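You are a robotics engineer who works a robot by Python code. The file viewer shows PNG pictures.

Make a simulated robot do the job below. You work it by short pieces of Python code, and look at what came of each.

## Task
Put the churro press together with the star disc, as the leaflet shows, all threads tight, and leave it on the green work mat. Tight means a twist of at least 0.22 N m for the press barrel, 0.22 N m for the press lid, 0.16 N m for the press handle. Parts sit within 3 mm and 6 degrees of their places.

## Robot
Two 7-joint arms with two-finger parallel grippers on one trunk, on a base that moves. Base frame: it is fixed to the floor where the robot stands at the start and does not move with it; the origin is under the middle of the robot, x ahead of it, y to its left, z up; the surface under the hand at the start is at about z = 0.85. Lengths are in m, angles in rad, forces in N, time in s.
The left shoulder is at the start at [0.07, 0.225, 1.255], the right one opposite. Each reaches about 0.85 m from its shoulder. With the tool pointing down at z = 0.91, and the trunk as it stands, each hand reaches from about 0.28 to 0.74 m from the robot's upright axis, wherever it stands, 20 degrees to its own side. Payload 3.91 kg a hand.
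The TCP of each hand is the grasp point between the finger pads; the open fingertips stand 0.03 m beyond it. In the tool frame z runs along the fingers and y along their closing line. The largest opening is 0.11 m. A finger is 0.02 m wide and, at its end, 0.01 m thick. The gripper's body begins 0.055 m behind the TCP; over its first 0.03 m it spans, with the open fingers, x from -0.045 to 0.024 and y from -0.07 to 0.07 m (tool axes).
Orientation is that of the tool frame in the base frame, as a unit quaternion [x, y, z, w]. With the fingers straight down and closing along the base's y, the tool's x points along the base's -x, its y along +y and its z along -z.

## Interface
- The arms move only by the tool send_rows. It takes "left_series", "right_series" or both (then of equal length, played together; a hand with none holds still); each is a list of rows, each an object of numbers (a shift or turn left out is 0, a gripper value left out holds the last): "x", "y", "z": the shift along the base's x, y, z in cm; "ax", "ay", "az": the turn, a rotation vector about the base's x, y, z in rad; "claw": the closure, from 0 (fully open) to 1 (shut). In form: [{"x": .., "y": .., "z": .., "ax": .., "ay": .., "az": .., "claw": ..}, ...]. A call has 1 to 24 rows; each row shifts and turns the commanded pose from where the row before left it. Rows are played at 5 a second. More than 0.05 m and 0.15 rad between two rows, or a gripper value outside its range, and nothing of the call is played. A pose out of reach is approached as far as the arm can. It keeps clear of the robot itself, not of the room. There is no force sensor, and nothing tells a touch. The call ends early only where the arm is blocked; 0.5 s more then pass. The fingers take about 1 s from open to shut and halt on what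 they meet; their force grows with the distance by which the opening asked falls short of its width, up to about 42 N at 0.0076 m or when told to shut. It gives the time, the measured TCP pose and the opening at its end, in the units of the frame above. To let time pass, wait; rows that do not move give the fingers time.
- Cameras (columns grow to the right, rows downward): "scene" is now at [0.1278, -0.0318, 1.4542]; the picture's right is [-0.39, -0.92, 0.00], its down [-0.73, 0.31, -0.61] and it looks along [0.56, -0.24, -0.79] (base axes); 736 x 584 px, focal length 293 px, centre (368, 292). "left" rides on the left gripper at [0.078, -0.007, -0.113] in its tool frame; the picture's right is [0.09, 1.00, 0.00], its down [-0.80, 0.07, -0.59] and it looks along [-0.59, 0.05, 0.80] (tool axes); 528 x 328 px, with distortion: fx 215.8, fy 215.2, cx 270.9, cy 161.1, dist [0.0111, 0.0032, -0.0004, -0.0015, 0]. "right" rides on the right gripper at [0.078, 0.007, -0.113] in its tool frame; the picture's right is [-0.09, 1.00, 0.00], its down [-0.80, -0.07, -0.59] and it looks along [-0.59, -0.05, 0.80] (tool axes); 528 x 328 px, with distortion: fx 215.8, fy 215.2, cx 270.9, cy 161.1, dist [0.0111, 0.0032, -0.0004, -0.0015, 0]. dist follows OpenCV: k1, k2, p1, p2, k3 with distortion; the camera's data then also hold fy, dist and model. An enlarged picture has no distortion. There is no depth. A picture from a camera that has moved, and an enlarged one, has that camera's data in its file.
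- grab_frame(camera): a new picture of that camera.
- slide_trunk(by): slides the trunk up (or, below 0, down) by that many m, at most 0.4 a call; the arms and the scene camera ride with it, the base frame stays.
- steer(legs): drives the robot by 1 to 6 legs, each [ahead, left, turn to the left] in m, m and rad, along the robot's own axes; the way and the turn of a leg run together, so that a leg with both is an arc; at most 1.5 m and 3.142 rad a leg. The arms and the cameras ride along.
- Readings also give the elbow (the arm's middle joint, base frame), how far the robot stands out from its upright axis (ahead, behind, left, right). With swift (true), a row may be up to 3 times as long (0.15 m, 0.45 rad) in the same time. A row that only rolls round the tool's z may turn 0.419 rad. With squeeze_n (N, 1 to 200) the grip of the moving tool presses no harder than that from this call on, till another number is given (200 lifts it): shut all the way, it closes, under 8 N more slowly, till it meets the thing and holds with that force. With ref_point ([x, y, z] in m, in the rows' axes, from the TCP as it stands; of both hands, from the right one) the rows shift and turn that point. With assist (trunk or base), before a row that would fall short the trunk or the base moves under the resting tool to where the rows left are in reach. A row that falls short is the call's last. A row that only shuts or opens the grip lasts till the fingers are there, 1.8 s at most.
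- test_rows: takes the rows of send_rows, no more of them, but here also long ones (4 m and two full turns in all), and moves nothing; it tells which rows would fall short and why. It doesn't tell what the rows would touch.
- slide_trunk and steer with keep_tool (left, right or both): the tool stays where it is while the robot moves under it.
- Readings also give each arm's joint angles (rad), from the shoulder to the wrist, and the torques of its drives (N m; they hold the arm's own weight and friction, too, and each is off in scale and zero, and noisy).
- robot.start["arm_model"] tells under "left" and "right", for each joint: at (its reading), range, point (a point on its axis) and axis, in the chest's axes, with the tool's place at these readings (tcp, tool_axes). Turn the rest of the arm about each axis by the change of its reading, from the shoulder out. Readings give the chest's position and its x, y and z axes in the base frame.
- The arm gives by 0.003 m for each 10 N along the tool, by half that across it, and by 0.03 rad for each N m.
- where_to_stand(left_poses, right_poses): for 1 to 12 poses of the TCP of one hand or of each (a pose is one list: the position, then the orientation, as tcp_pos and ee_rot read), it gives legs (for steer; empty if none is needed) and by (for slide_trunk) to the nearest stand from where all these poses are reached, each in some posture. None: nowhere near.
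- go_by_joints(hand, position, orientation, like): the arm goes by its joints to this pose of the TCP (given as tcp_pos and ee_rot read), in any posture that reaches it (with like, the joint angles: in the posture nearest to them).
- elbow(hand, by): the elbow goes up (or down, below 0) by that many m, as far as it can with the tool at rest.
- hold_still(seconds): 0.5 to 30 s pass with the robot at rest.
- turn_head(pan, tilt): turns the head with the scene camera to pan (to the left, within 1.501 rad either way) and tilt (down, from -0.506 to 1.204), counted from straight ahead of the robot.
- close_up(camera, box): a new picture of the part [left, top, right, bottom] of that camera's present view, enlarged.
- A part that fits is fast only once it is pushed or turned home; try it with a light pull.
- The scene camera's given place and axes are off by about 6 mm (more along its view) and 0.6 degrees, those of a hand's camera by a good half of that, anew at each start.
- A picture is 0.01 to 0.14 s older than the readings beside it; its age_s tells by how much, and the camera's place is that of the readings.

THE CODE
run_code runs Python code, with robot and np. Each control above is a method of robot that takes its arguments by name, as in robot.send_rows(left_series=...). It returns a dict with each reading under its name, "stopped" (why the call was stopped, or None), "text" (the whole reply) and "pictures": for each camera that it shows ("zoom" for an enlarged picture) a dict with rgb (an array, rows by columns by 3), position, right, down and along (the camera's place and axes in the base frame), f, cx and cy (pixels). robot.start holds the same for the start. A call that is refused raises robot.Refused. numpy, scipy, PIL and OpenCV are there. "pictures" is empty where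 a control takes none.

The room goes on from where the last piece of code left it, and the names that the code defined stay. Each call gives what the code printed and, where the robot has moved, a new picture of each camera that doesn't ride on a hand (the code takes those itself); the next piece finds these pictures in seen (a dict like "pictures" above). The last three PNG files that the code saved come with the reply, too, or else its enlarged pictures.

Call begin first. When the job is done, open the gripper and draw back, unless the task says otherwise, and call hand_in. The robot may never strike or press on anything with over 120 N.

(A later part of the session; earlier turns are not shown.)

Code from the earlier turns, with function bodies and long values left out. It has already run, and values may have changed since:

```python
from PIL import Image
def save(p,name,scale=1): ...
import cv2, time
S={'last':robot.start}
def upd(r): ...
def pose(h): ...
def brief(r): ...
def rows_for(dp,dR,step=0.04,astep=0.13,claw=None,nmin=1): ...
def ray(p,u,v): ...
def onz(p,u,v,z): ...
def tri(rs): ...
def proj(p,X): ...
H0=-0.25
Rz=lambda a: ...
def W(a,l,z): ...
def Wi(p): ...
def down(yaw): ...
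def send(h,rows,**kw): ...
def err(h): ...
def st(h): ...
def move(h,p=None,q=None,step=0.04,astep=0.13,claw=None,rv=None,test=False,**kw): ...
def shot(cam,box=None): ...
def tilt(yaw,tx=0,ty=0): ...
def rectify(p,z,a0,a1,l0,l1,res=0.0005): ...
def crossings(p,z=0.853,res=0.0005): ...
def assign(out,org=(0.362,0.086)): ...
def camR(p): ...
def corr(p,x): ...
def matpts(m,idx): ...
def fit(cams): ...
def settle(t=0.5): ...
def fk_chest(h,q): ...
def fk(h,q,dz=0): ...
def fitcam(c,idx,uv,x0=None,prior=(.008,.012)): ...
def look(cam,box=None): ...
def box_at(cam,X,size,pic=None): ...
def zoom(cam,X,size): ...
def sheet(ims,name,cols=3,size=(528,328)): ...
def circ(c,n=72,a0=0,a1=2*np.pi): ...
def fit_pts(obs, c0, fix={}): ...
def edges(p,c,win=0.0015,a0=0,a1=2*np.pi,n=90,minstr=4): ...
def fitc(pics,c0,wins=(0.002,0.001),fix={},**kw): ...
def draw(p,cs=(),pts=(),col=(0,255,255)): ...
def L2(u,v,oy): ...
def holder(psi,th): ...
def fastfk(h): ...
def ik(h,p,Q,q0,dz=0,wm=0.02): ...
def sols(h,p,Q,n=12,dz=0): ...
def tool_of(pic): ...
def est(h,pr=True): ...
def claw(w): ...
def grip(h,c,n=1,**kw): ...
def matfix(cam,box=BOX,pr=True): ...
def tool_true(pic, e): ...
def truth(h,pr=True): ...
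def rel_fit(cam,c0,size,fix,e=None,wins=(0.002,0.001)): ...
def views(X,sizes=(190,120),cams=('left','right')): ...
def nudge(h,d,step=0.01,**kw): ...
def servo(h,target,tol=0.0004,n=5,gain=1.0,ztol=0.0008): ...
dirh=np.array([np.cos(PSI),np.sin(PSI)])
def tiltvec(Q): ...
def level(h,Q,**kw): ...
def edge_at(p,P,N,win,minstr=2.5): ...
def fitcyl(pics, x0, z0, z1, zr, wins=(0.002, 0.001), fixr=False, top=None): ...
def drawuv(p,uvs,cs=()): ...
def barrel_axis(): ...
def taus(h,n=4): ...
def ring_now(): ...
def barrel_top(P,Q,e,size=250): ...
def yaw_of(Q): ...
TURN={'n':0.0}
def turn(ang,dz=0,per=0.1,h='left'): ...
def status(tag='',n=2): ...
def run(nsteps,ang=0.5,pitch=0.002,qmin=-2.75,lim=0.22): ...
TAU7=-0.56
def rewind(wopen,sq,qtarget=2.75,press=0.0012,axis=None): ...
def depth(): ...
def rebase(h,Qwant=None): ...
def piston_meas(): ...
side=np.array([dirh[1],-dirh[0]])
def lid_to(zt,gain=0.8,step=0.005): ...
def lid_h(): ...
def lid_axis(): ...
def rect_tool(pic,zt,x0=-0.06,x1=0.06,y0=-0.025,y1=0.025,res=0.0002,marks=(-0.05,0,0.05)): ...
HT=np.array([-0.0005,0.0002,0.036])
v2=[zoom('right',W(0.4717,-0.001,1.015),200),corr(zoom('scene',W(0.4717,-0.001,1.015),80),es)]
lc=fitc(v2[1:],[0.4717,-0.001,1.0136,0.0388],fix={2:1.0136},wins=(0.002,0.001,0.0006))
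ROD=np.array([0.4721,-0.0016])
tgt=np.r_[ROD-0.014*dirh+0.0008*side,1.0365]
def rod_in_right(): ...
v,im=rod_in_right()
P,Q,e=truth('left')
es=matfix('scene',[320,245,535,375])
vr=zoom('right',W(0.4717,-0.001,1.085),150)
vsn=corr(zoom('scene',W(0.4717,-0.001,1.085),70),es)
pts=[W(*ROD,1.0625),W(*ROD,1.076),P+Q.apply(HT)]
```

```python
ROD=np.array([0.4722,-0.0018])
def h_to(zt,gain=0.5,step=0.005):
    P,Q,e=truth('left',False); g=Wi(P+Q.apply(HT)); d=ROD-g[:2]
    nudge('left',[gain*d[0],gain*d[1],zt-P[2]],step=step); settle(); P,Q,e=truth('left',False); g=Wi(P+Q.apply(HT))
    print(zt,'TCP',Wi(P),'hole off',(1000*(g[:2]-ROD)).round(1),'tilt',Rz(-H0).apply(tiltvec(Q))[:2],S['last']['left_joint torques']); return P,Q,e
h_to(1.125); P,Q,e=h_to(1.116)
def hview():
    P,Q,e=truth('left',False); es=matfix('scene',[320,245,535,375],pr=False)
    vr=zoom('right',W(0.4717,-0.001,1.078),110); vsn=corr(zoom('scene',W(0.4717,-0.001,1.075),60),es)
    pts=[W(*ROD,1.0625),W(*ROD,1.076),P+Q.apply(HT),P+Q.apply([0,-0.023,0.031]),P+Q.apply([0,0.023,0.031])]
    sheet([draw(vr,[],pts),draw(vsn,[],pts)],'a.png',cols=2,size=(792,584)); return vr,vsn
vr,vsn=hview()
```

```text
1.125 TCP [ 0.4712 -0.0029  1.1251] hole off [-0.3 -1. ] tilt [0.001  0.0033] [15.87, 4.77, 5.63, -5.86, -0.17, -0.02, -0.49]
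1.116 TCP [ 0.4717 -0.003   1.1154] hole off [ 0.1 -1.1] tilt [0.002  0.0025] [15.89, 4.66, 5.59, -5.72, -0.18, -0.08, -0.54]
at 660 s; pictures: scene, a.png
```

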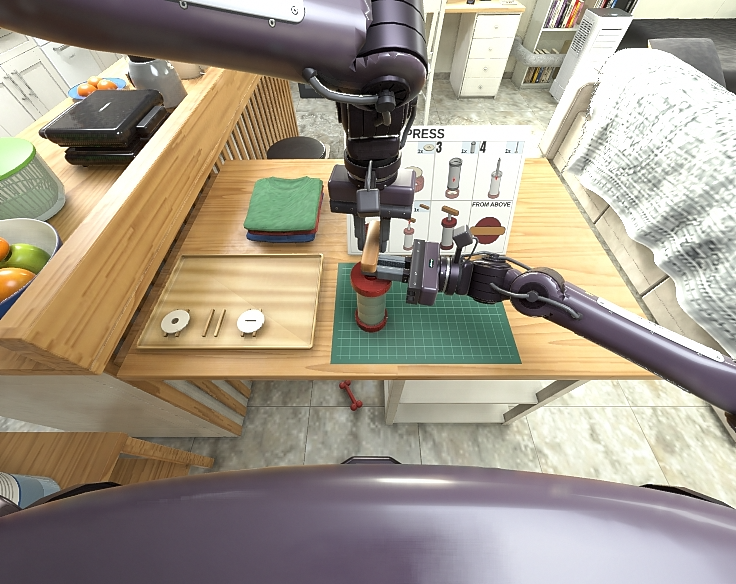

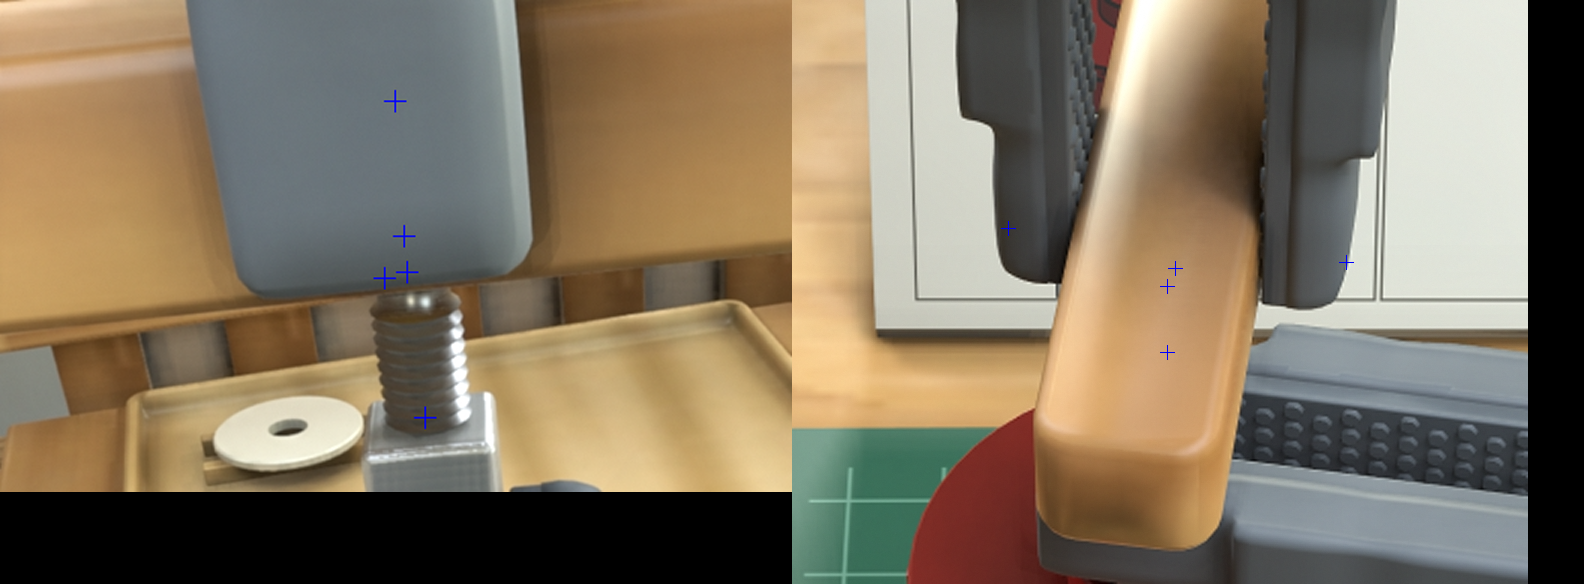

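```python
ROD=np.array([0.4723,-0.0018])
for i in range(3):
    P,Q,e=h_to(1.114,gain=0.5)
    if np.linalg.norm(Wi(P+Q.apply(HT))[:2]-ROD)<0.0005: break
for zt in np.arange(1.112,1.097,-0.002):
    P,Q,e=h_to(round(zt,4),gain=0.3,step=0.002)
    if P[2]-zt>0.0012: print('resists'); break
vr,vsn=hview()
```

```text
1.114 TCP [ 0.4713 -0.0031  1.1148] hole off [-0.4 -1.3] tilt [0.0019 0.0015] [15.59, 5.13, 5.31, -5.52, -0.2, -0.05, -0.58]
1.114 TCP [ 0.4714 -0.0023  1.1139] hole off [-0.3 -0.4] tilt [0.0017 0.0024] [15.45, 4.79, 5.7, -5.44, -0.16, -0.04, -0.59]
1.112 TCP [ 0.4716 -0.0024  1.112 ] hole off [-0.1 -0.5] tilt [0.002  0.0028] [15.12, 4.95, 5.77, -5.22, -0.15, 0.18, -0.47]
1.11 TCP [ 0.4719 -0.0024  1.1101] hole off [ 0.3 -0.5] tilt [0.0008 0.0036] [15.14, 3.96, 6.05, -4.95, -0.01, 0.2, -0.57]
1.108 TCP [ 0.4713 -0.0016  1.1091] hole off [-0.3  0.2] tilt [0.0019 0.0054] [14.53, 4.02, 5.29, -4.16, -0.21, 0.5, -0.53]
1.106 TCP [ 0.4715 -0.0016  1.1065] hole off [-0.1  0.3] tilt [0.002  0.0049] [14.57, 3.77, 5.72, -4.38, -0.21, 0.44, -0.53]
1.104 TCP [ 0.4714 -0.0014  1.1045] hole off [-0.2  0.4] tilt [0.0039 0.0061] [13.8, 3.95, 4.85, -4.23, -0.5, 0.52, -0.53]
1.102 TCP [ 0.4715 -0.0016  1.1044] hole off [-0.1  0.2] tilt [0.0035 0.0059] [11.83, 2.81, 3.32, -3.16, -0.47, 0.38, -0.46]
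resists
at 668 s; pictures: scene, a.png
```

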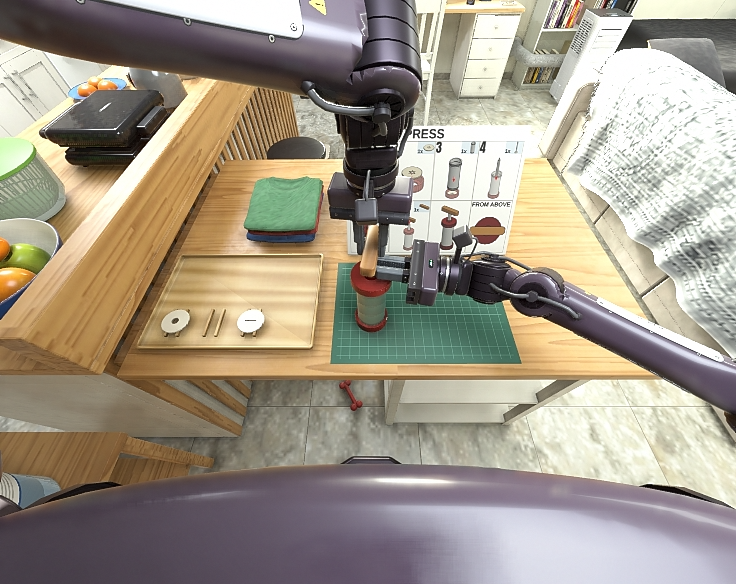

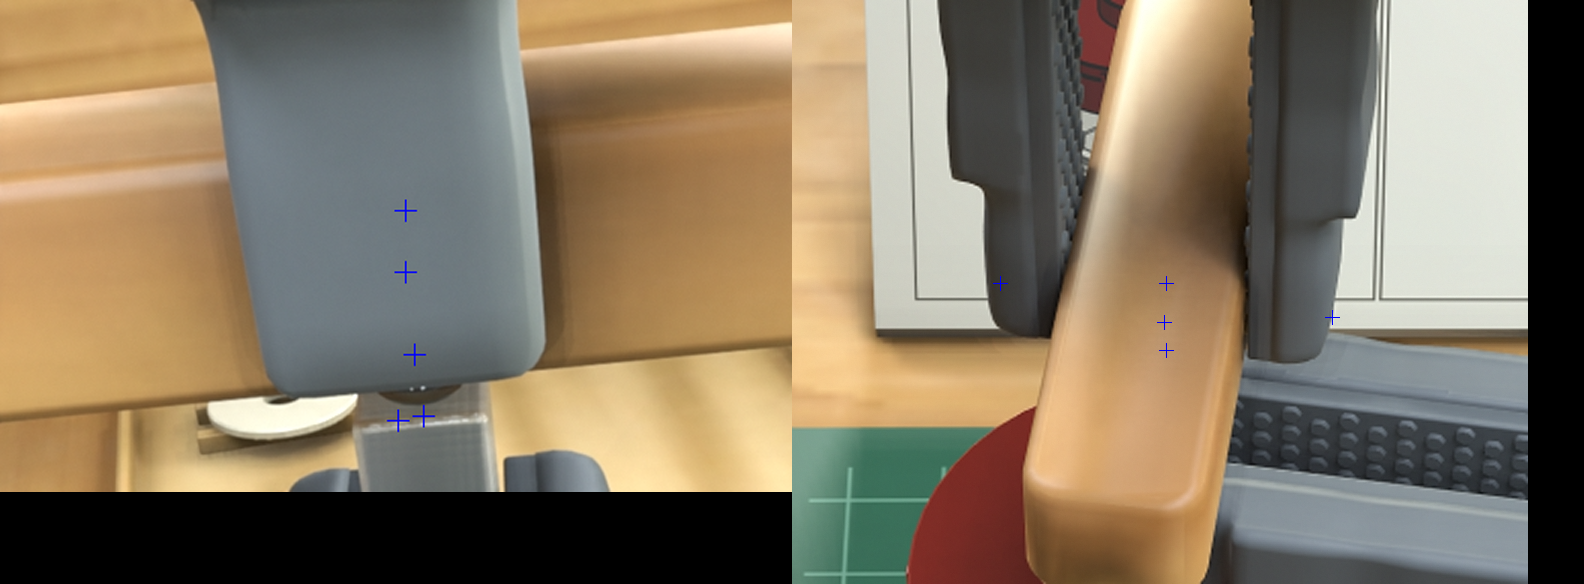

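```python
TURN['n']=0.0
nudge('left',[0,0,0.0017]); grip('left',1.0,squeeze_n=14); status('start')
res_=run(12,ang=0.5,pitch=0.0015,qmin=-2.7,lim=0.14)
P,Q,e=truth('left')
sheet([zoom('right',W(0.4717,-0.001,1.07),160),zoom('scene',W(0.47,-0.02,1.07),140)],'a.png',cols=2,size=(792,584))
```

```text
start t 670.1 q7 2.892 P [ 0.4705 -0.002   1.1027] d [-1.9 -1.8  1.6] rot [0.    0.001 0.002] tau [12.68  3.34  3.88 -3.38 -0.46  0.41 -0.56] w 0.0238 | R [ 2.24  0.5  -0.04]
0.5 t 672.5 q7 2.44 P [ 0.4706 -0.002   1.1035] d [-1.7 -1.8  2.5] rot [ 0.    -0.001  0.004] tau [12.47  3.89  3.7  -3.63 -0.4   0.39 -0.61] w 0.0238 | R [ 2.26  0.55 -0.06]
1.0 t 674.8 q7 1.993 P [ 0.4714 -0.0021  1.1031] d [-0.9 -1.9  2.3] rot [ 0.003 -0.004  0.001] tau [13.16  4.58  3.84 -4.31 -0.38  0.34 -0.6 ] w 0.0238 | R [ 2.27  0.62 -0.1 ]
1.5 t 677.1 q7 1.56 P [ 0.472  -0.002   1.1043] d [-0.3 -1.8  3.6] rot [ 0.001 -0.007  0.008] tau [11.93  4.44  2.99 -3.97 -0.24  0.3  -0.55] w 0.0238 | R [ 2.3   0.69 -0.11]
2.0 t 679.5 q7 1.093 P [ 0.4714 -0.0025  1.1033] d [-0.9 -2.3  2.7] rot [ 0.003 -0.008  0.003] tau [11.84  4.22  2.63 -4.26 -0.23  0.22 -0.58] w 0.0238 | R [ 2.33  0.77 -0.14]
2.5 t 681.8 q7 0.588 P [ 0.4725 -0.0016  1.104 ] d [ 0.2 -1.4  3.5] rot [-0.004 -0.008  0.003] tau [12.46  5.18  2.48 -4.76 -0.48  0.38 -0.6 ] w 0.0238 | R [ 2.22  0.76 -0.14]
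3.0 t 684.3 q7 0.084 P [ 0.4723 -0.0016  1.1032] d [-0.1 -1.4  2.9] rot [-0.007 -0.007 -0.001] tau [13.08  4.98  2.82 -5.   -0.25  0.16 -0.59] w 0.0238 | R [ 2.16  0.76 -0.15]
3.5 t 686.6 q7 -0.417 P [ 0.4719 -0.0007  1.1039] d [-0.4 -0.5  3.7] rot [-0.01  -0.005  0.001] tau [12.78  5.22  2.63 -4.97 -0.34  0.02 -0.61] w 0.0238 | R [ 2.06  0.86 -0.17]
4.0 t 689.1 q7 -0.911 P [ 0.4718 -0.0017  1.1031] d [-0.6 -1.5  3. ] rot [-0.009 -0.001 -0.002] tau [12.76  5.    2.47 -5.28 -0.29 -0.08 -0.6 ] w 0.0238 | R [ 1.99  0.88 -0.17]
4.5 t 691.5 q7 -1.405 P [ 0.4728 -0.0018  1.1032] d [ 0.5 -1.6  3.2] rot [-0.008  0.002  0.003] tau [12.78  5.01  3.28 -5.21 -0.04  0.15 -0.6 ] w 0.0238 | R [ 2.1   0.84 -0.13]
5.0 t 693.8 q7 -1.918 P [ 0.4727 -0.0013  1.1029] d [ 0.3 -1.1  3. ] rot [-0.005  0.004  0.004] tau [13.27  5.02  2.83 -5.1  -0.26  0.11 -0.61] w 0.0238 | R [ 2.14  0.82 -0.13]
5.5 t 696.4 q7 -2.381 P [ 0.4706 -0.0005  1.102 ] d [-1.7 -0.3  2.3] rot [-0.005  0.003 -0.005] tau [12.86  5.57  2.98 -4.62 -0.35  0.8  -0.62] w 0.0238 | R [ 2.32  0.5  -0.03]
wrist end
matfix left 34 of 34 [-0.9  0.7 -0.6 -0.6  0.6 -0.7] rms 0.05
left TRUE W [ 0.4714 -0.001   1.103 ] minus cmd [-1.  -0.8  3.2] rot [-0.0048  0.0022 -0.0038]
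at 696 s; pictures: scene, a.png
```

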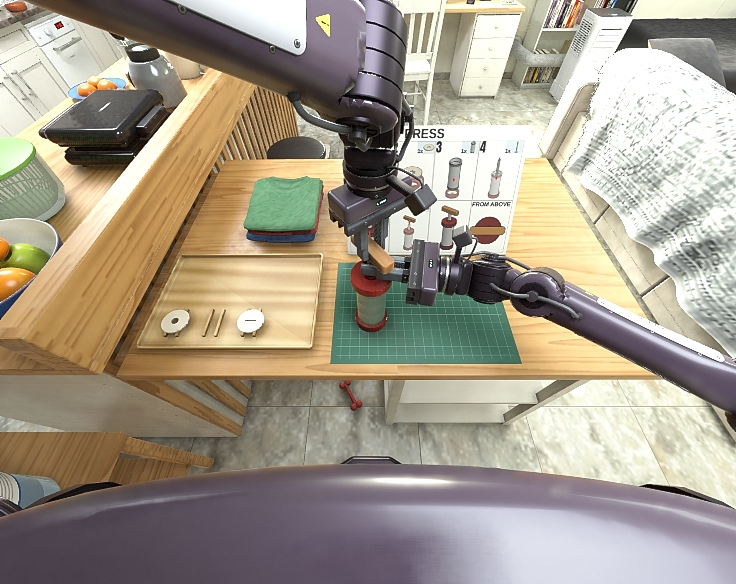

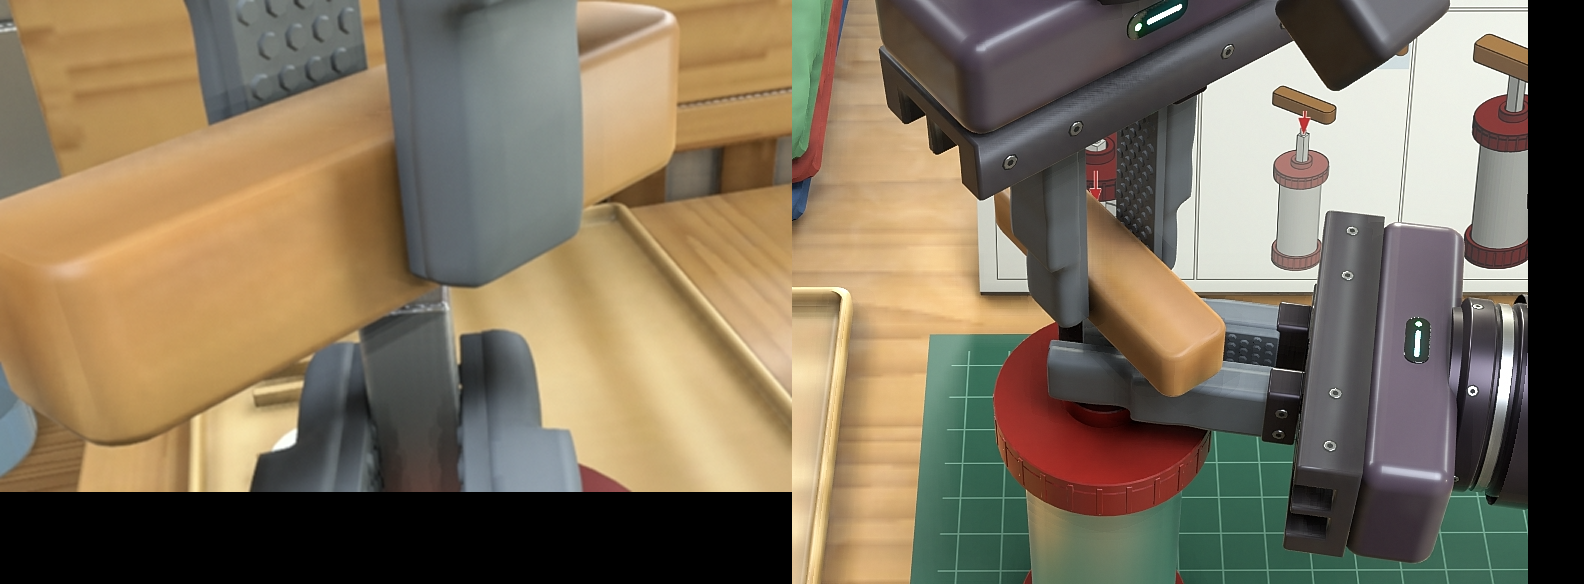

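```python
def h_regrip(zgrip,sq=14):
    nudge('left',[0,0,0.0015]); grip('left',claw(0.045)); nudge('left',[0,0,0.028],step=0.014)
    turn(-np.pi,per=0.14); settle()
    P,Q,e=truth('left',False); d=ROD-Wi(P)[:2]
    nudge('left',[0.7*d[0],0.7*d[1],zgrip-P[2]],step=0.01); settle()
    P,Q,e=truth('left',False); d=ROD-Wi(P)[:2]; print('  regrip at',Wi(P),'off',(d*1000).round(1))
    if np.linalg.norm(d)>0.0008: nudge('left',[0.6*d[0],0.6*d[1],0])
    grip('left',1.0,squeeze_n=sq); nudge('left',[0,0,-0.0008]); status('regrip')
def h_half(n=7,lim=0.14):
    for i in range(n):
        a_=np.pi/n; r=turn(a_,-0.0015*a_/(2*np.pi)); TURN['n']+=a_; P,Q,T=status(round(TURN['n'],2))
        if r['stopped'] or abs(T[6]-TAU7)>lim: print('torque up'); return 'torque'
ROD=np.array([0.4718,-0.0014])
h_regrip(1.1015); res_=h_half()
if res_ is None:
    h_regrip(1.1008); res_=h_half()
P,Q,e=truth('left')
sheet([zoom('right',W(0.4717,-0.001,1.07),160),zoom('scene',W(0.47,-0.02,1.07),140)],'a.png',cols=2,size=(792,584))
```

```text
regrip at [ 0.4718 -0.0014  1.1018] off [0. 0.]
regrip t 709.7 q7 0.522 P [ 0.4717 -0.0028  1.101 ] d [-0.4 -2.8  2.1] rot [ 0.002 -0.002  0.006] tau [15.34  5.02  4.64 -4.97 -0.42 -0.29 -0.5 ] w 0.0235 | R [ 1.71  0.96 -0.19]
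5.95 t 712.0 q7 0.105 P [ 0.4717 -0.0025  1.1006] d [-0.4 -2.5  1.8] rot [-0.005 -0.004  0.001] tau [14.29  4.57  3.44 -4.9  -0.5  -0.41 -0.57] w 0.0235 | R [ 1.62  1.14 -0.16]
6.4 t 714.3 q7 -0.291 P [ 0.4712 -0.0011  1.1013] d [-0.8 -1.   2.6] rot [-0.004 -0.001  0.003] tau [14.18  4.14  4.52 -5.85  0.02 -0.2  -0.56] w 0.0235 | R [ 1.74  1.1  -0.18]
6.85 t 716.6 q7 -0.695 P [ 0.4713 -0.0017  1.1017] d [-0.7 -1.7  3.1] rot [-0.004  0.     0.003] tau [14.13  5.04  4.33 -6.06  0.13 -0.3  -0.54] w 0.0235 | R [ 1.66  1.15 -0.2 ]
7.3 t 718.9 q7 -1.091 P [ 0.472  -0.0011  1.1008] d [-0.1 -1.1  2.4] rot [-0.002  0.     0.001] tau [13.41  4.56  4.21 -5.3   0.19  0.42 -0.57] w 0.0235 | R [ 2.08  0.68 -0.08]
7.74 t 721.2 q7 -1.499 P [ 0.4715 -0.0011  1.0995] d [-0.6 -1.1  1.1] rot [-0.003 -0.     0.002] tau [13.38  5.14  3.98 -5.51  0.06  0.45 -0.62] w 0.0235 | R [ 2.16  0.55 -0.04]
8.19 t 723.6 q7 -1.96 P [ 0.4729 -0.0018  1.1005] d [ 0.9 -1.8  2.2] rot [-0.002  0.001 -0.   ] tau [12.98  5.38  3.91 -5.37  0.17  0.54 -0.6 ] w 0.0235 | R [ 2.17  0.51 -0.02]
8.64 t 726.0 q7 -2.386 P [ 0.4735 -0.002   1.1005] d [ 1.5 -1.9  2.4] rot [ 0.     0.004 -0.001] tau [13.76  5.24  3.71 -5.34 -0.08  0.62 -0.62] w 0.0235 | R [ 2.24  0.51 -0.06]
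  regrip at [ 0.4724 -0.0011  1.1005] off [-0.6 -0.3]
regrip t 738.8 q7 0.515 P [ 0.4716 -0.0013  1.1003] d [ 0.3 -1.   2.9] rot [ 0.003 -0.004  0.004] tau [15.74  4.46  5.82 -4.45 -0.54  0.38 -0.55] w 0.0241 | R [ 1.92  0.38 -0.06]
9.09 t 741.1 q7 0.115 P [ 0.4719 -0.0021  1.101 ] d [ 0.7 -1.8  3.7] rot [-0.003 -0.01   0.007] tau [15.3   4.72  5.4  -4.87 -0.35  0.42 -0.56] w 0.0241 | R [ 1.92  0.42 -0.02]
9.54 t 743.5 q7 -0.288 P [ 0.472  -0.0015  1.0985] d [ 0.7 -1.2  1.3] rot [-0.002 -0.008  0.005] tau [14.14  4.2   4.83 -4.56 -0.24  0.5  -0.57] w 0.0241 | R [ 2.09  0.4  -0.02]
9.99 t 745.7 q7 -0.684 P [ 0.4706 -0.0018  1.0996] d [-0.6 -1.5  2.5] rot [-0.007 -0.006  0.009] tau [14.05  4.39  4.81 -4.25 -0.18  0.82 -0.56] w 0.0241 | R [2.24 0.14 0.06]
10.44 t 748.1 q7 -1.087 P [ 0.4705 -0.0024  1.0998] d [-0.8 -2.1  2.9] rot [-0.007 -0.002  0.003] tau [13.2   4.83  3.88 -4.82 -0.23  0.55 -0.56] w 0.0241 | R [ 2.16  0.3  -0.  ]
10.89 t 750.5 q7 -1.492 P [ 0.4694 -0.0015  1.0999] d [-1.9 -1.1  3. ] rot [-0.004 -0.001  0.007] tau [13.36  4.91  3.66 -4.47 -0.2   0.76 -0.56] w 0.0241 | R [2.17 0.2  0.  ]
11.33 t 752.8 q7 -1.958 P [ 0.4703 -0.002   1.099 ] d [-0.9 -1.6  2.3] rot [-0.001  0.     0.006] tau [13.34  5.17  3.92 -4.94 -0.12  0.82 -0.53] w 0.0241 | R [ 2.17  0.17 -0.02]
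11.78 t 755.2 q7 -2.381 P [ 0.4721 -0.0005  1.0991] d [ 0.8 -0.2  2.5] rot [0.002 0.004 0.007] tau [13.18  5.23  3.84 -4.72 -0.16  0.91 -0.58] w 0.0241 | R [ 2.22  0.24 -0.02]
matfix left 33 of 33 [-0.5 -0.1 -0.8  0.2  0.  -1.1] rms 0.04
left TRUE W [ 0.4719 -0.0013  1.0997] minus cmd [ 0.7 -0.9  3.1] rot [0.0009 0.0039 0.0084]
at 755 s; pictures: scene, a.png
```

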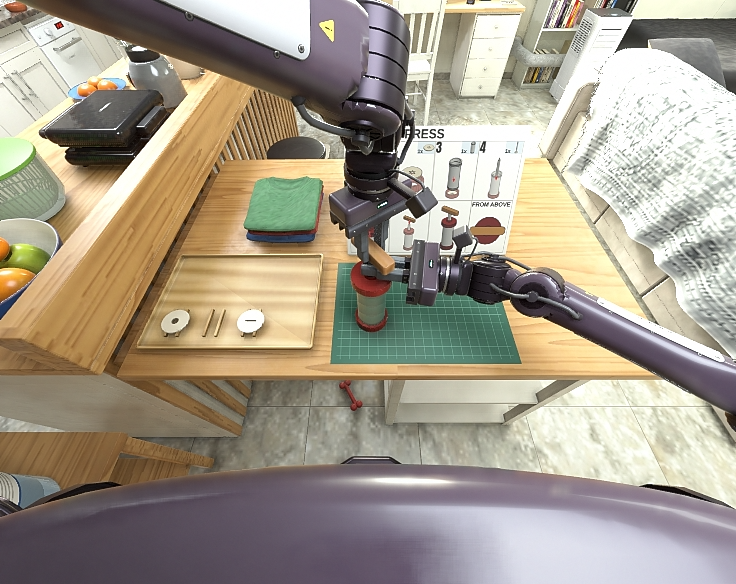

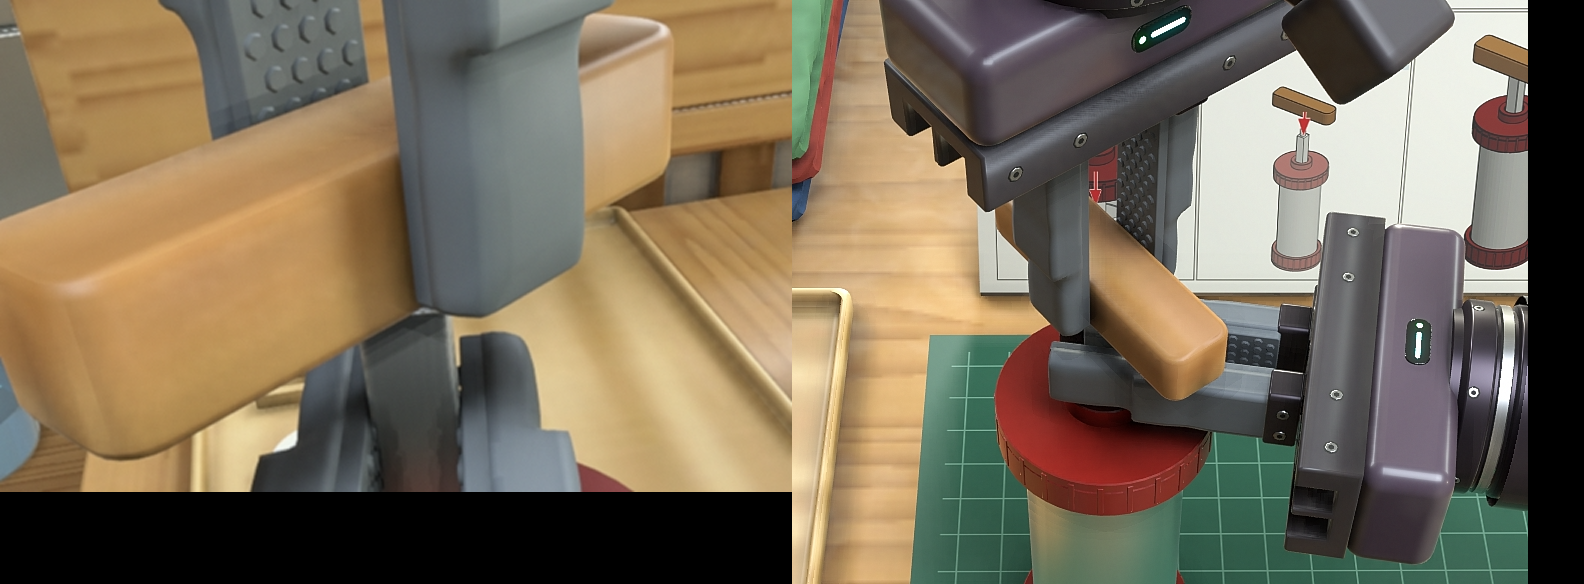

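```python
for zg,n in ((1.1000,7),(1.0993,9),(1.0988,14)):
    h_regrip(zg); res_=h_half(n,lim=0.13)
    if res_: break
P,Q,e=truth('left')
sheet([zoom('right',W(0.4717,-0.001,1.07),160),zoom('scene',W(0.47,-0.02,1.07),140)],'a.png',cols=2,size=(792,584))
```

```text
regrip at [ 0.4716 -0.0012  1.1003] off [ 0.2 -0.2]
regrip t 767.9 q7 0.518 P [ 0.4702 -0.0019  1.099 ] d [-1.4 -0.7  2.9] rot [-0.002 -0.004  0.009] tau [14.73  4.2   3.88 -4.63 -0.73 -0.41 -0.55] w 0.0238 | R [ 1.65  1.02 -0.13]
12.23 t 770.2 q7 0.112 P [ 0.4703 -0.0026  1.0993] d [-1.3 -1.4  3.3] rot [-0.002 -0.004  0.007] tau [14.79  4.58  4.47 -5.16 -0.42 -0.16 -0.56] w 0.0238 | R [ 1.77  0.96 -0.16]
12.68 t 772.6 q7 -0.29 P [ 0.4707 -0.0027  1.0991] d [-0.8 -1.6  3.2] rot [ 0.    -0.002  0.01 ] tau [14.28  4.43  4.81 -5.38  0.09 -0.22 -0.54] w 0.0238 | R [ 1.78  1.1  -0.2 ]
13.13 t 774.9 q7 -0.695 P [ 0.4725 -0.0023  1.0986] d [ 1.  -1.1  2.8] rot [-0.002 -0.002  0.007] tau [13.    3.75  4.83 -5.51  0.58  0.   -0.62] w 0.0238 | R [ 1.78  1.   -0.15]
13.58 t 777.3 q7 -1.077 P [ 0.4718 -0.0004  1.0991] d [0.3 0.7 3.4] rot [-0.006 -0.003  0.007] tau [14.28  5.24  4.94 -5.99  0.5   0.2  -0.61] w 0.0238 | R [ 1.9   0.68 -0.04]
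14.03 t 779.6 q7 -1.496 P [ 0.471  -0.0017  1.0989] d [-0.6 -0.6  3.3] rot [-0.002  0.003  0.01 ] tau [13.17  4.92  5.08 -5.7   0.7   0.22 -0.58] w 0.0238 | R [ 1.99  0.64 -0.1 ]
14.48 t 781.8 q7 -1.934 P [ 0.4717 -0.0017  1.1003] d [ 0.2 -0.5  4.8] rot [-0.001  0.003  0.009] tau [13.35  4.49  5.34 -5.11  0.75  0.6  -0.6 ] w 0.0238 | R [2.05 0.44 0.  ]
14.92 t 784.2 q7 -2.358 P [ 0.4723 -0.0007  1.0996] d [0.8 0.5 4.3] rot [0.003 0.004 0.007] tau [13.76  5.15  4.45 -5.31  0.25  0.89 -0.6 ] w 0.0238 | R [ 2.08  0.27 -0.02]
  regrip at [ 0.4715 -0.0013  1.0984] off [ 0.3 -0.1]
regrip t 797.2 q7 0.532 P [ 0.471  -0.0026  1.0985] d [-0.5 -1.6  4.4] rot [-0.    -0.005  0.008] tau [15.    4.49  4.76 -4.65 -0.77  0.04 -0.54] w 0.024 | R [ 1.94  0.72 -0.08]
15.27 t 799.3 q7 0.225 P [ 0.4708 -0.0013  1.0978] d [-0.7 -0.3  3.8] rot [-0.003 -0.004  0.012] tau [14.67  4.86  4.98 -4.73 -0.19 -0.02 -0.58] w 0.024 | R [ 1.67  0.96 -0.13]
15.62 t 801.5 q7 -0.093 P [ 0.4712 -0.002   1.0978] d [-0.4 -1.   3.8] rot [-0.003 -0.004  0.014] tau [14.97  4.8   5.54 -5.12 -0.11  0.3  -0.56] w 0.024 | R [ 1.75  0.52 -0.15]
15.97 t 803.6 q7 -0.401 P [ 0.472  -0.001   1.0973] d [ 0.5 -0.   3.5] rot [-0.001 -0.     0.011] tau [15.57  5.67  5.   -7.05  0.12 -0.42 -0.52] w 0.024 | R [ 1.28  1.13 -0.24]
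16.32 t 805.6 q7 -0.707 P [ 0.4728 -0.001   1.0968] d [ 1.3 -0.1  3. ] rot [-0.003 -0.001  0.016] tau [15.07  5.62  4.83 -6.6   0.03  0.03 -0.54] w 0.024 | R [ 1.46  0.62 -0.18]
16.67 t 807.9 q7 -1.018 P [ 0.4715 -0.0027  1.0976] d [-0.  -1.8  4. ] rot [-0.004 -0.002  0.011] tau [14.6   5.08  5.44 -6.43  0.44  0.21 -0.59] w 0.024 | R [ 1.58  0.52 -0.08]
17.02 t 810.1 q7 -1.349 P [ 0.4729 -0.0006  1.0979] d [1.4 0.3 4.3] rot [-0.     0.002  0.008] tau [14.66  5.47  5.12 -6.    0.48  0.49 -0.58] w 0.024 | R [ 1.6   0.24 -0.11]
17.37 t 812.2 q7 -1.682 P [ 0.4719 -0.0013  1.0977] d [ 0.4 -0.3  4.2] rot [-0.    -0.001  0.01 ] tau [14.85  5.61  4.73 -6.14  0.29  0.44 -0.58] w 0.024 | R [1.65 0.26 0.01]
17.72 t 814.5 q7 -2.042 P [ 0.4722 -0.002   1.0977] d [ 0.6 -1.   4.2] rot [0.001 0.005 0.012] tau [13.48  5.21  4.94 -5.49  0.57  0.68 -0.6 ] w 0.024 | R [ 1.64  0.14 -0.03]
18.07 t 816.6 q7 -2.374 P [ 0.4724 -0.0014  1.0968] d [ 0.9 -0.5  3.4] rot [0.001 0.003 0.013] tau [13.88  4.76  4.88 -5.06  0.3   0.86 -0.58] w 0.024 | R [1.82 0.01 0.  ]
  regrip at [ 0.4717 -0.0015  1.098 ] off [0.1 0.1]
regrip t 829.3 q7 0.527 P [ 0.4717 -0.0024  1.0971] d [-0.2 -1.5  4.6] rot [ 0.002 -0.006  0.009] tau [14.56  4.78  4.5  -4.44 -0.74 -0.09 -0.55] w 0.0234 | R [ 1.53  0.57 -0.16]
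18.29 t 831.3 q7 0.328 P [ 0.4709 -0.0032  1.0974] d [-1.  -2.3  4.9] rot [-0.001 -0.009  0.017] tau [13.89  4.28  4.08 -3.69 -0.76  0.25 -0.58] w 0.0234 | R [ 1.64  0.4  -0.07]
18.52 t 833.2 q7 0.117 P [ 0.4711 -0.0017  1.098 ] d [-0.8 -0.8  5.6] rot [-0.004 -0.007  0.016] tau [14.96  5.05  3.84 -4.93 -0.8  -0.29 -0.59] w 0.0234 | R [ 1.56  0.68 -0.18]
18.74 t 835.1 q7 -0.075 P [ 0.4714 -0.0025  1.0976] d [-0.6 -1.6  5.1] rot [-0.006 -0.007  0.018] tau [13.36  4.33  4.11 -4.23 -0.34  0.16 -0.6 ] w 0.0234 | R [ 1.58  0.52 -0.13]
18.96 t 837.0 q7 -0.283 P [ 0.4717 -0.0018  1.0978] d [-0.2 -0.9  5.5] rot [-0.007 -0.006  0.013] tau [13.88  4.22  4.62 -4.47 -0.2   0.42 -0.57] w 0.0234 | R [ 1.68  0.36 -0.1 ]
19.19 t 838.8 q7 -0.487 P [ 0.4713 -0.0017  1.0984] d [-0.6 -0.8  6.1] rot [-0.005 -0.003  0.014] tau [13.28  4.18  4.14 -4.86  0.09 -0.05 -0.6 ] w 0.0234 | R [ 1.46  0.71 -0.16]
19.41 t 840.8 q7 -0.693 P [ 0.4728 -0.0019  1.0983] d [ 0.9 -1.   6. ] rot [-0.003 -0.001  0.011] tau [14.22  4.72  4.24 -5.94  0.06 -0.24 -0.54] w 0.0234 | R [ 1.33  0.82 -0.17]
19.64 t 842.7 q7 -0.878 P [ 0.4714 -0.0017  1.0968] d [-0.5 -0.8  4.6] rot [-0.005 -0.001  0.011] tau [13.64  4.62  4.75 -5.25  0.28  0.3  -0.56] w 0.0234 | R [ 1.56  0.44 -0.08]
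19.86 t 844.6 q7 -1.072 P [ 0.472  -0.0014  1.0982] d [ 0.1 -0.5  6. ] rot [-0.003 -0.001  0.014] tau [13.78  4.78  4.3  -4.97  0.16  0.3  -0.6 ] w 0.0234 | R [ 1.64  0.36 -0.08]
20.09 t 846.5 q7 -1.269 P [ 0.4705 -0.0014  1.0984] d [-1.4 -0.4  6.3] rot [-0.003 -0.003  0.014] tau [13.36  4.98  4.26 -5.26  0.24  0.49 -0.57] w 0.0234 | R [ 1.68  0.19 -0.06]
20.31 t 848.4 q7 -1.489 P [ 0.4717 -0.0013  1.097 ] d [-0.3 -0.4  4.9] rot [-0.001 -0.001  0.014] tau [13.34  4.93  4.51 -5.32  0.42  0.4  -0.6 ] w 0.0234 | R [ 1.63  0.3  -0.1 ]
20.53 t 850.5 q7 -1.719 P [ 0.4719 -0.0016  1.0974] d [-0.  -0.7  5.4] rot [-0.003  0.003  0.01 ] tau [12.68  4.71  3.82 -4.62  0.2   0.46 -0.55] w 0.0234 | R [ 1.68  0.29 -0.06]
20.76 t 852.4 q7 -1.953 P [ 0.4711 -0.0016  1.0974] d [-0.8 -0.7  5.4] rot [-0.001  0.001  0.009] tau [13.17  5.18  4.55 -4.96  0.3   0.64 -0.56] w 0.0234 | R [ 1.76  0.07 -0.03]
20.98 t 854.4 q7 -2.164 P [ 0.4716 -0.0016  1.0965] d [-0.3 -0.7  4.6] rot [0.002 0.002 0.009] tau [13.04  4.86  4.4  -4.61  0.2   0.92 -0.61] w 0.0234 | R [ 1.86 -0.02 -0.02]
21.21 t 856.3 q7 -2.356 P [ 0.4717 -0.0017  1.097 ] d [-0.2 -0.8  5.2] rot [0.003 0.003 0.011] tau [13.1   5.49  4.15 -4.68  0.18  0.97 -0.59] w 0.0234 | R [ 1.86 -0.05 -0.01]
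matfix left 33 of 33 [-0.1  0.3 -0.2 -0.7  0.9 -1.2] rms 0.04
left TRUE W [ 0.4719 -0.0016  1.0975] minus cmd [-0.  -0.7  5.6] rot [0.0035 0.003  0.0121]
at 856 s; pictures: scene, a.png
```

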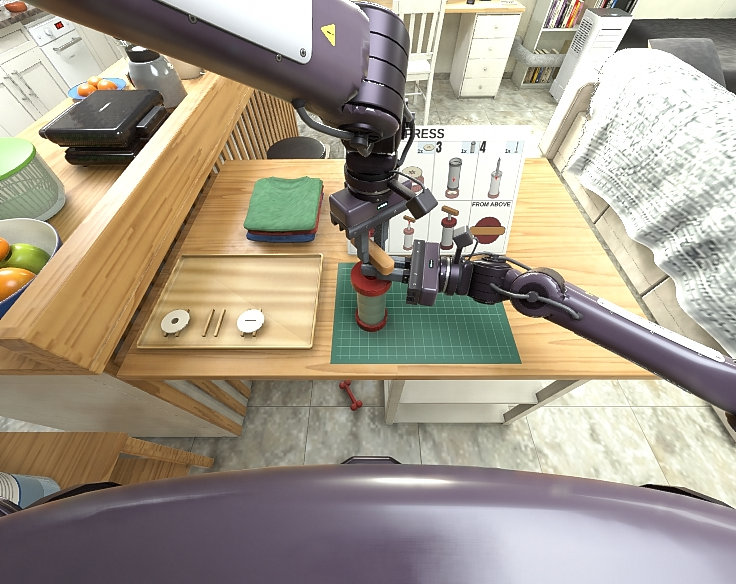

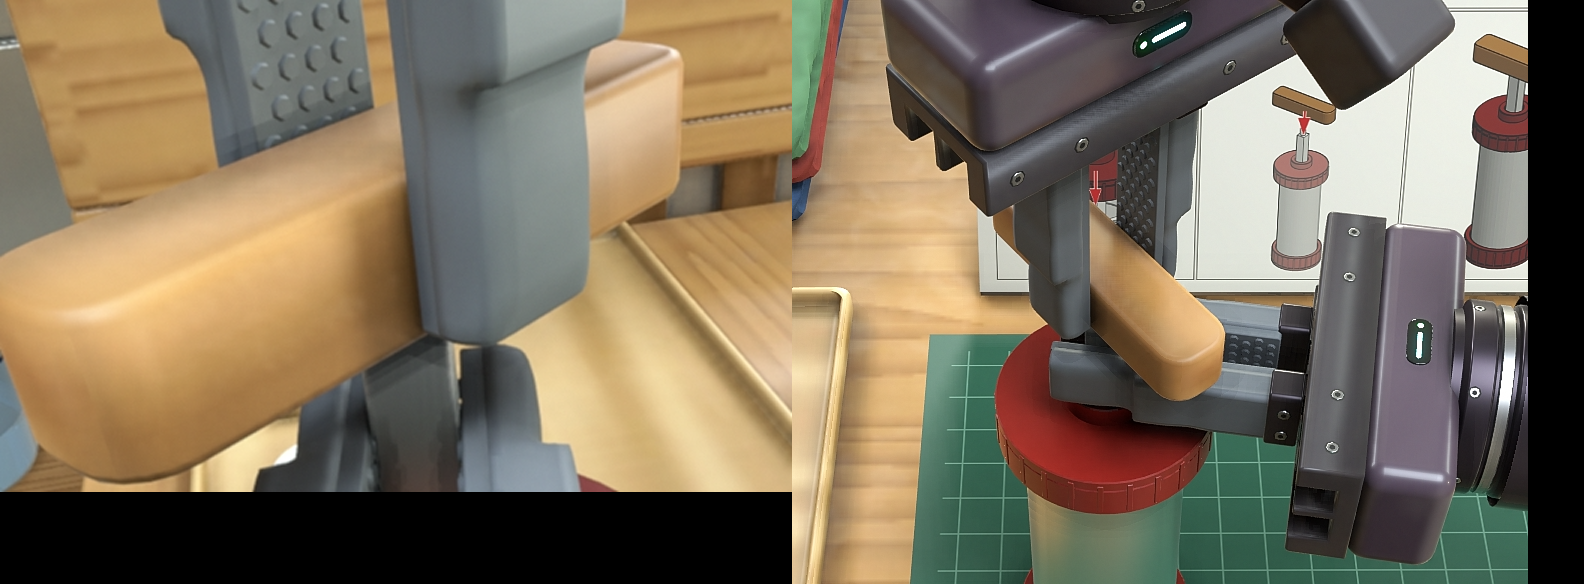

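```python
nudge('left',[0,0,0.0015]); grip('left',claw(0.045)); nudge('left',[0,0,0.04],step=0.014); turn(-np.pi,per=0.14); settle()
P,Q,e=truth('left'); es=matfix('scene',[320,245,535,375])
vl=corr(look('left',[130,0,410,174]),e); vsn=corr(zoom('scene',W(0.4717,-0.001,1.075),90),es); vr=zoom('right',W(0.4717,-0.001,1.07),200); vr2=zoom('right',W(0.4717,-0.001,1.06),88)
sheet([vl,vsn,vr,vr2],'a.png',cols=2,size=(792,584))
```

```text
matfix left 113 of 113 [-0.2 -0.2 -1.3  0.1 -1.5 -0.9] rms 0.04
left TRUE W [ 0.4724 -0.0022  1.1383] minus cmd [ 0.5 -1.3  5. ] rot [ 0.0042 -0.0022  0.0138]
matfix scene 134 of 134 [-0.1 -0.1  0.  -0.2  0.1 -0.2] rms 0.09
at 864 s; pictures: scene, a.png
```

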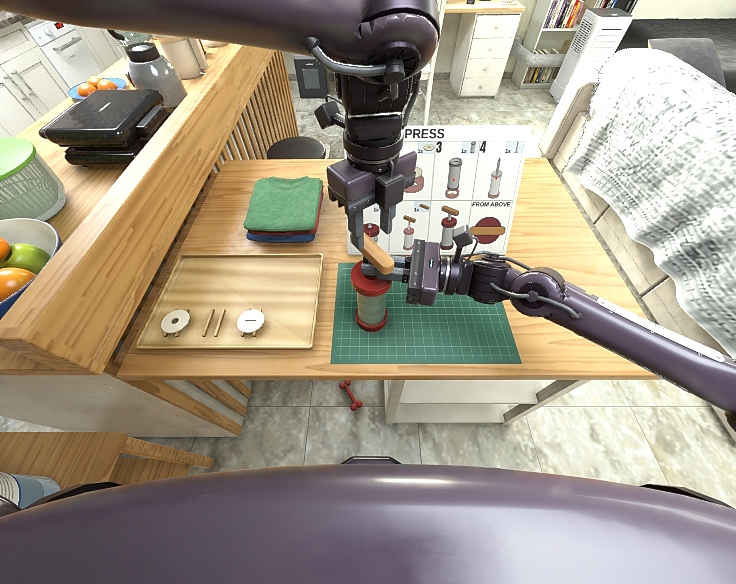

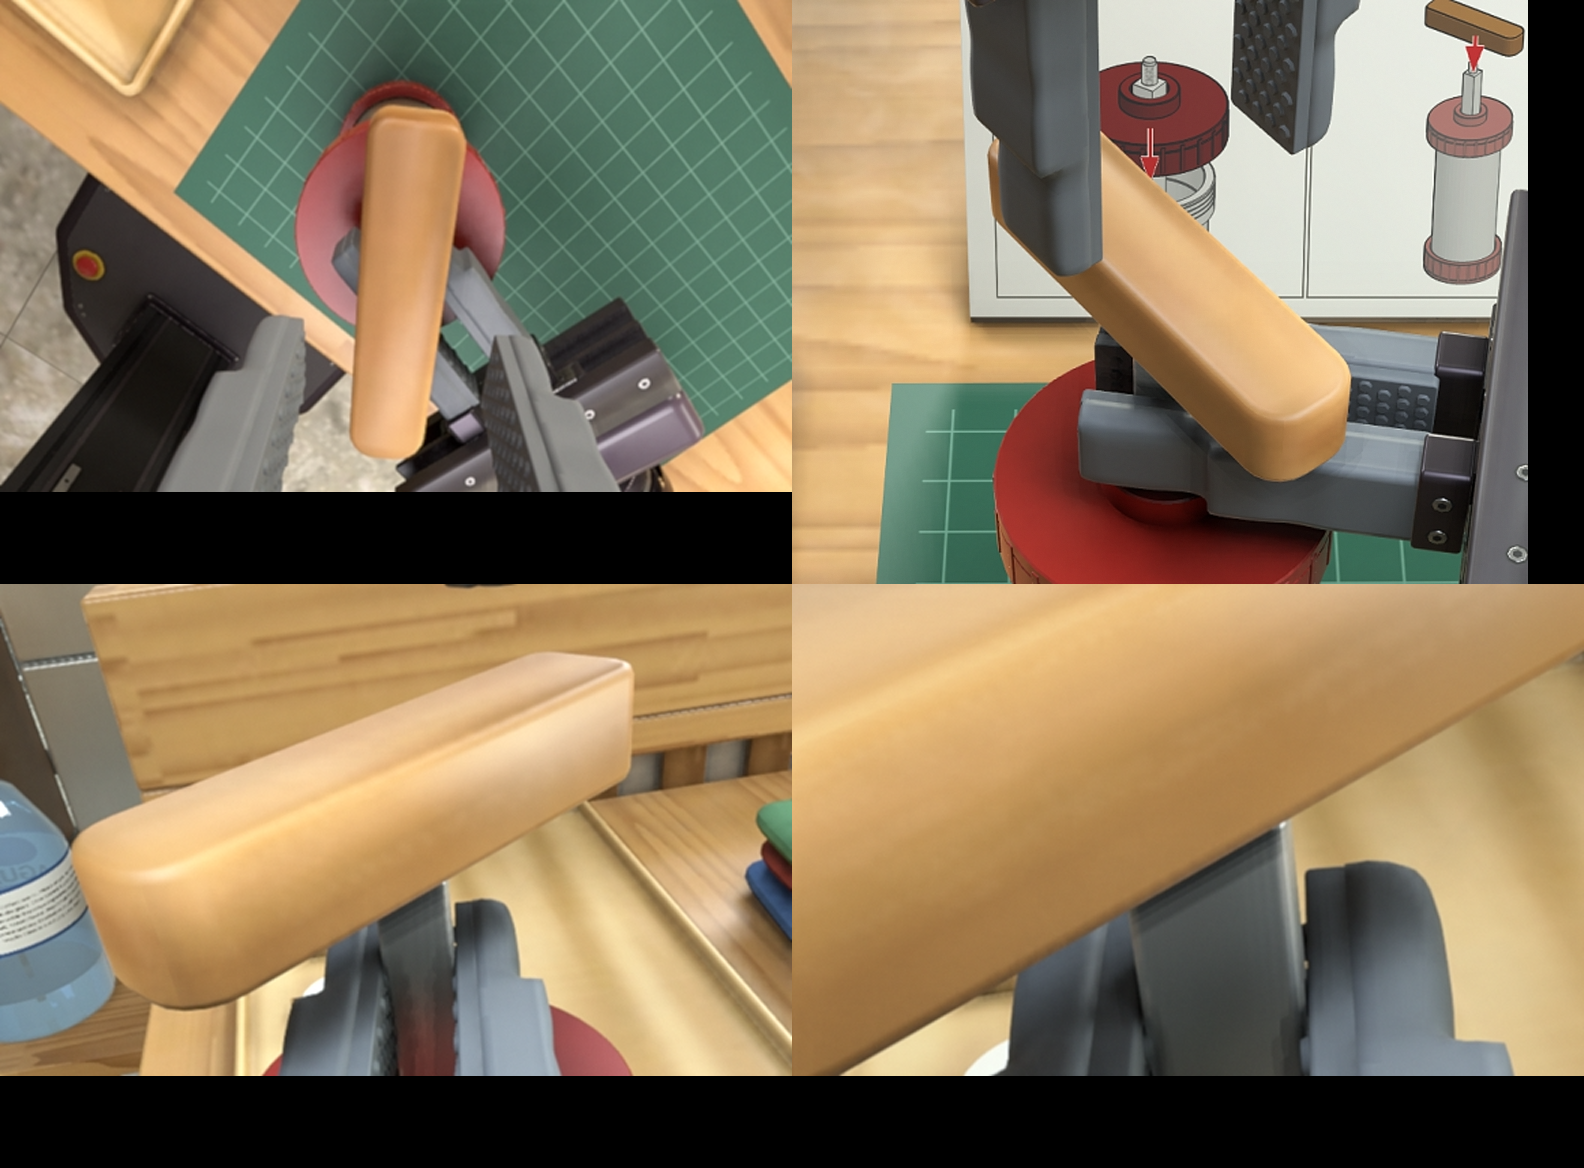

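```python
def h_grip_from_above(zgrip,sq=14):
    P,Q,e=truth('left',False); d=ROD-Wi(P)[:2]
    nudge('left',[0.7*d[0],0.7*d[1],zgrip-P[2]],step=0.01); settle()
    P,Q,e=truth('left',False); d=ROD-Wi(P)[:2]; print('  regrip at',Wi(P),'off',(d*1000).round(1))
    if np.linalg.norm(d)>0.0008: nudge('left',[0.6*d[0],0.6*d[1],0])
    grip('left',1.0,squeeze_n=sq); nudge('left',[0,0,-0.0005]); status('regrip')
h_grip_from_above(1.098); res_=h_half(10,lim=0.12)
if res_ is None:
    h_regrip(1.0975); res_=h_half(14,lim=0.12)
P,Q,e=truth('left')
sheet([zoom('right',W(0.4717,-0.001,1.07),160),zoom('scene',W(0.47,-0.02,1.07),140)],'a.png',cols=2,size=(792,584))
```

```text
regrip at [ 0.4716 -0.0008  1.0978] off [ 0.2 -0.6]
regrip t 869.6 q7 0.531 P [ 0.4714 -0.0023  1.0975] d [-0.1 -1.9  5. ] rot [-0.001 -0.004  0.011] tau [14.83  4.5   4.6  -4.81 -0.74 -0.02 -0.56] w 0.0239 | R [ 1.6   0.46 -0.12]
21.52 t 871.7 q7 0.255 P [ 0.4709 -0.0021  1.0976] d [-0.6 -1.7  5.2] rot [-0.004 -0.007  0.01 ] tau [14.78  4.92  4.39 -4.64 -0.71  0.25 -0.6 ] w 0.0239 | R [ 1.64  0.36 -0.08]
21.84 t 873.9 q7 -0.037 P [ 0.4716 -0.0016  1.0958] d [ 0.2 -1.2  3.4] rot [-0.002 -0.003  0.012] tau [15.54  4.95  5.27 -6.11 -0.1  -0.28 -0.56] w 0.0239 | R [ 1.34  0.76 -0.17]
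22.15 t 875.9 q7 -0.318 P [ 0.4721 -0.0027  1.0965] d [ 0.6 -2.4  4.1] rot [-0.004 -0.006  0.015] tau [15.04  4.47  5.37 -5.35 -0.1   0.46 -0.55] w 0.0239 | R [ 1.64  0.24 -0.1 ]
22.46 t 878.0 q7 -0.586 P [ 0.4694 -0.0027  1.0973] d [-2.1 -2.3  5.1] rot [-0.005 -0.006  0.016] tau [15.1   5.04  5.26 -5.18  0.04  0.59 -0.6 ] w 0.0239 | R [ 1.68  0.06 -0.02]
22.78 t 880.1 q7 -0.869 P [ 0.4718 -0.0012  1.0971] d [ 0.3 -0.8  4.9] rot [-0.003 -0.003  0.013] tau [13.73  4.62  4.65 -5.06  0.08  0.53 -0.6 ] w 0.0239 | R [ 1.66  0.16 -0.06]
23.09 t 882.3 q7 -1.152 P [ 0.4718 -0.0019  1.0977] d [ 0.3 -1.6  5.6] rot [-0.002 -0.     0.01 ] tau [13.76  5.11  4.29 -5.32  0.12  0.35 -0.58] w 0.0239 | R [ 1.6   0.29 -0.08]
23.41 t 884.5 q7 -1.44 P [ 0.4716 -0.002   1.0974] d [ 0.1 -1.6  5.4] rot [-0.003  0.002  0.013] tau [14.27  5.21  4.85 -5.76  0.21  0.66 -0.58] w 0.0239 | R [ 1.74  0.04 -0.05]
23.72 t 886.5 q7 -1.745 P [ 0.4707 -0.0013  1.0966] d [-0.8 -1.   4.6] rot [ 0.001 -0.002  0.011] tau [14.18  5.22  4.82 -4.86  0.15  0.94 -0.56] w 0.0239 | R [ 1.9  -0.24  0.04]
24.04 t 888.7 q7 -2.077 P [ 0.4711 -0.0015  1.0979] d [-0.4 -1.1  6. ] rot [0.001 0.005 0.01 ] tau [13.97  4.96  4.6  -5.36  0.08  0.94 -0.55] w 0.0239 | R [ 1.86 -0.08 -0.02]
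24.35 t 890.9 q7 -2.381 P [ 0.4721 -0.0012  1.0963] d [ 0.6 -0.8  4.5] rot [0.    0.004 0.011] tau [14.14  4.84  4.42 -4.9   0.16  1.21 -0.57] w 0.0239 | R [ 1.94 -0.28  0.03]
  regrip at [ 0.4698 -0.0025  1.0975] off [2.  1.1]
regrip t 904.1 q7 0.527 P [ 0.4724 -0.002   1.0977] d [-0.  -2.4  6.6] rot [-0.001 -0.005  0.011] tau [15.08  4.32  4.38 -3.96 -0.79  0.18 -0.51] w 0.0237 | R [ 1.7   0.33 -0.12]
24.57 t 906.0 q7 0.319 P [ 0.4702 -0.0021  1.0965] d [-2.2 -2.5  5.4] rot [-0.004 -0.006  0.013] tau [15.02  4.74  4.55 -4.71 -0.46 -0.05 -0.59] w 0.0237 | R [ 1.51  0.5  -0.16]
24.8 t 907.9 q7 0.113 P [ 0.4711 -0.0013  1.0972] d [-1.2 -1.7  6.1] rot [-0.007 -0.006  0.015] tau [14.64  4.97  4.04 -4.47 -0.82  0.   -0.63] w 0.0237 | R [ 1.59  0.56 -0.14]
25.02 t 909.9 q7 -0.079 P [ 0.4702 -0.0022  1.0965] d [-2.2 -2.7  5.4] rot [-0.005 -0.007  0.018] tau [14.67  4.71  3.94 -4.34 -0.84  0.22 -0.78] w 0.0237 | R [ 1.64  0.52 -0.1 ]
torque up
matfix left 51 of 52 [-1.  -0.3 -1.6  1.4 -1.7 -0.1] rms 0.04
left TRUE W [ 0.4714 -0.0009  1.0974] minus cmd [-0.9 -1.4  6.4] rot [-0.0032 -0.0082  0.0171]
at 910 s; pictures: scene, a.png
```

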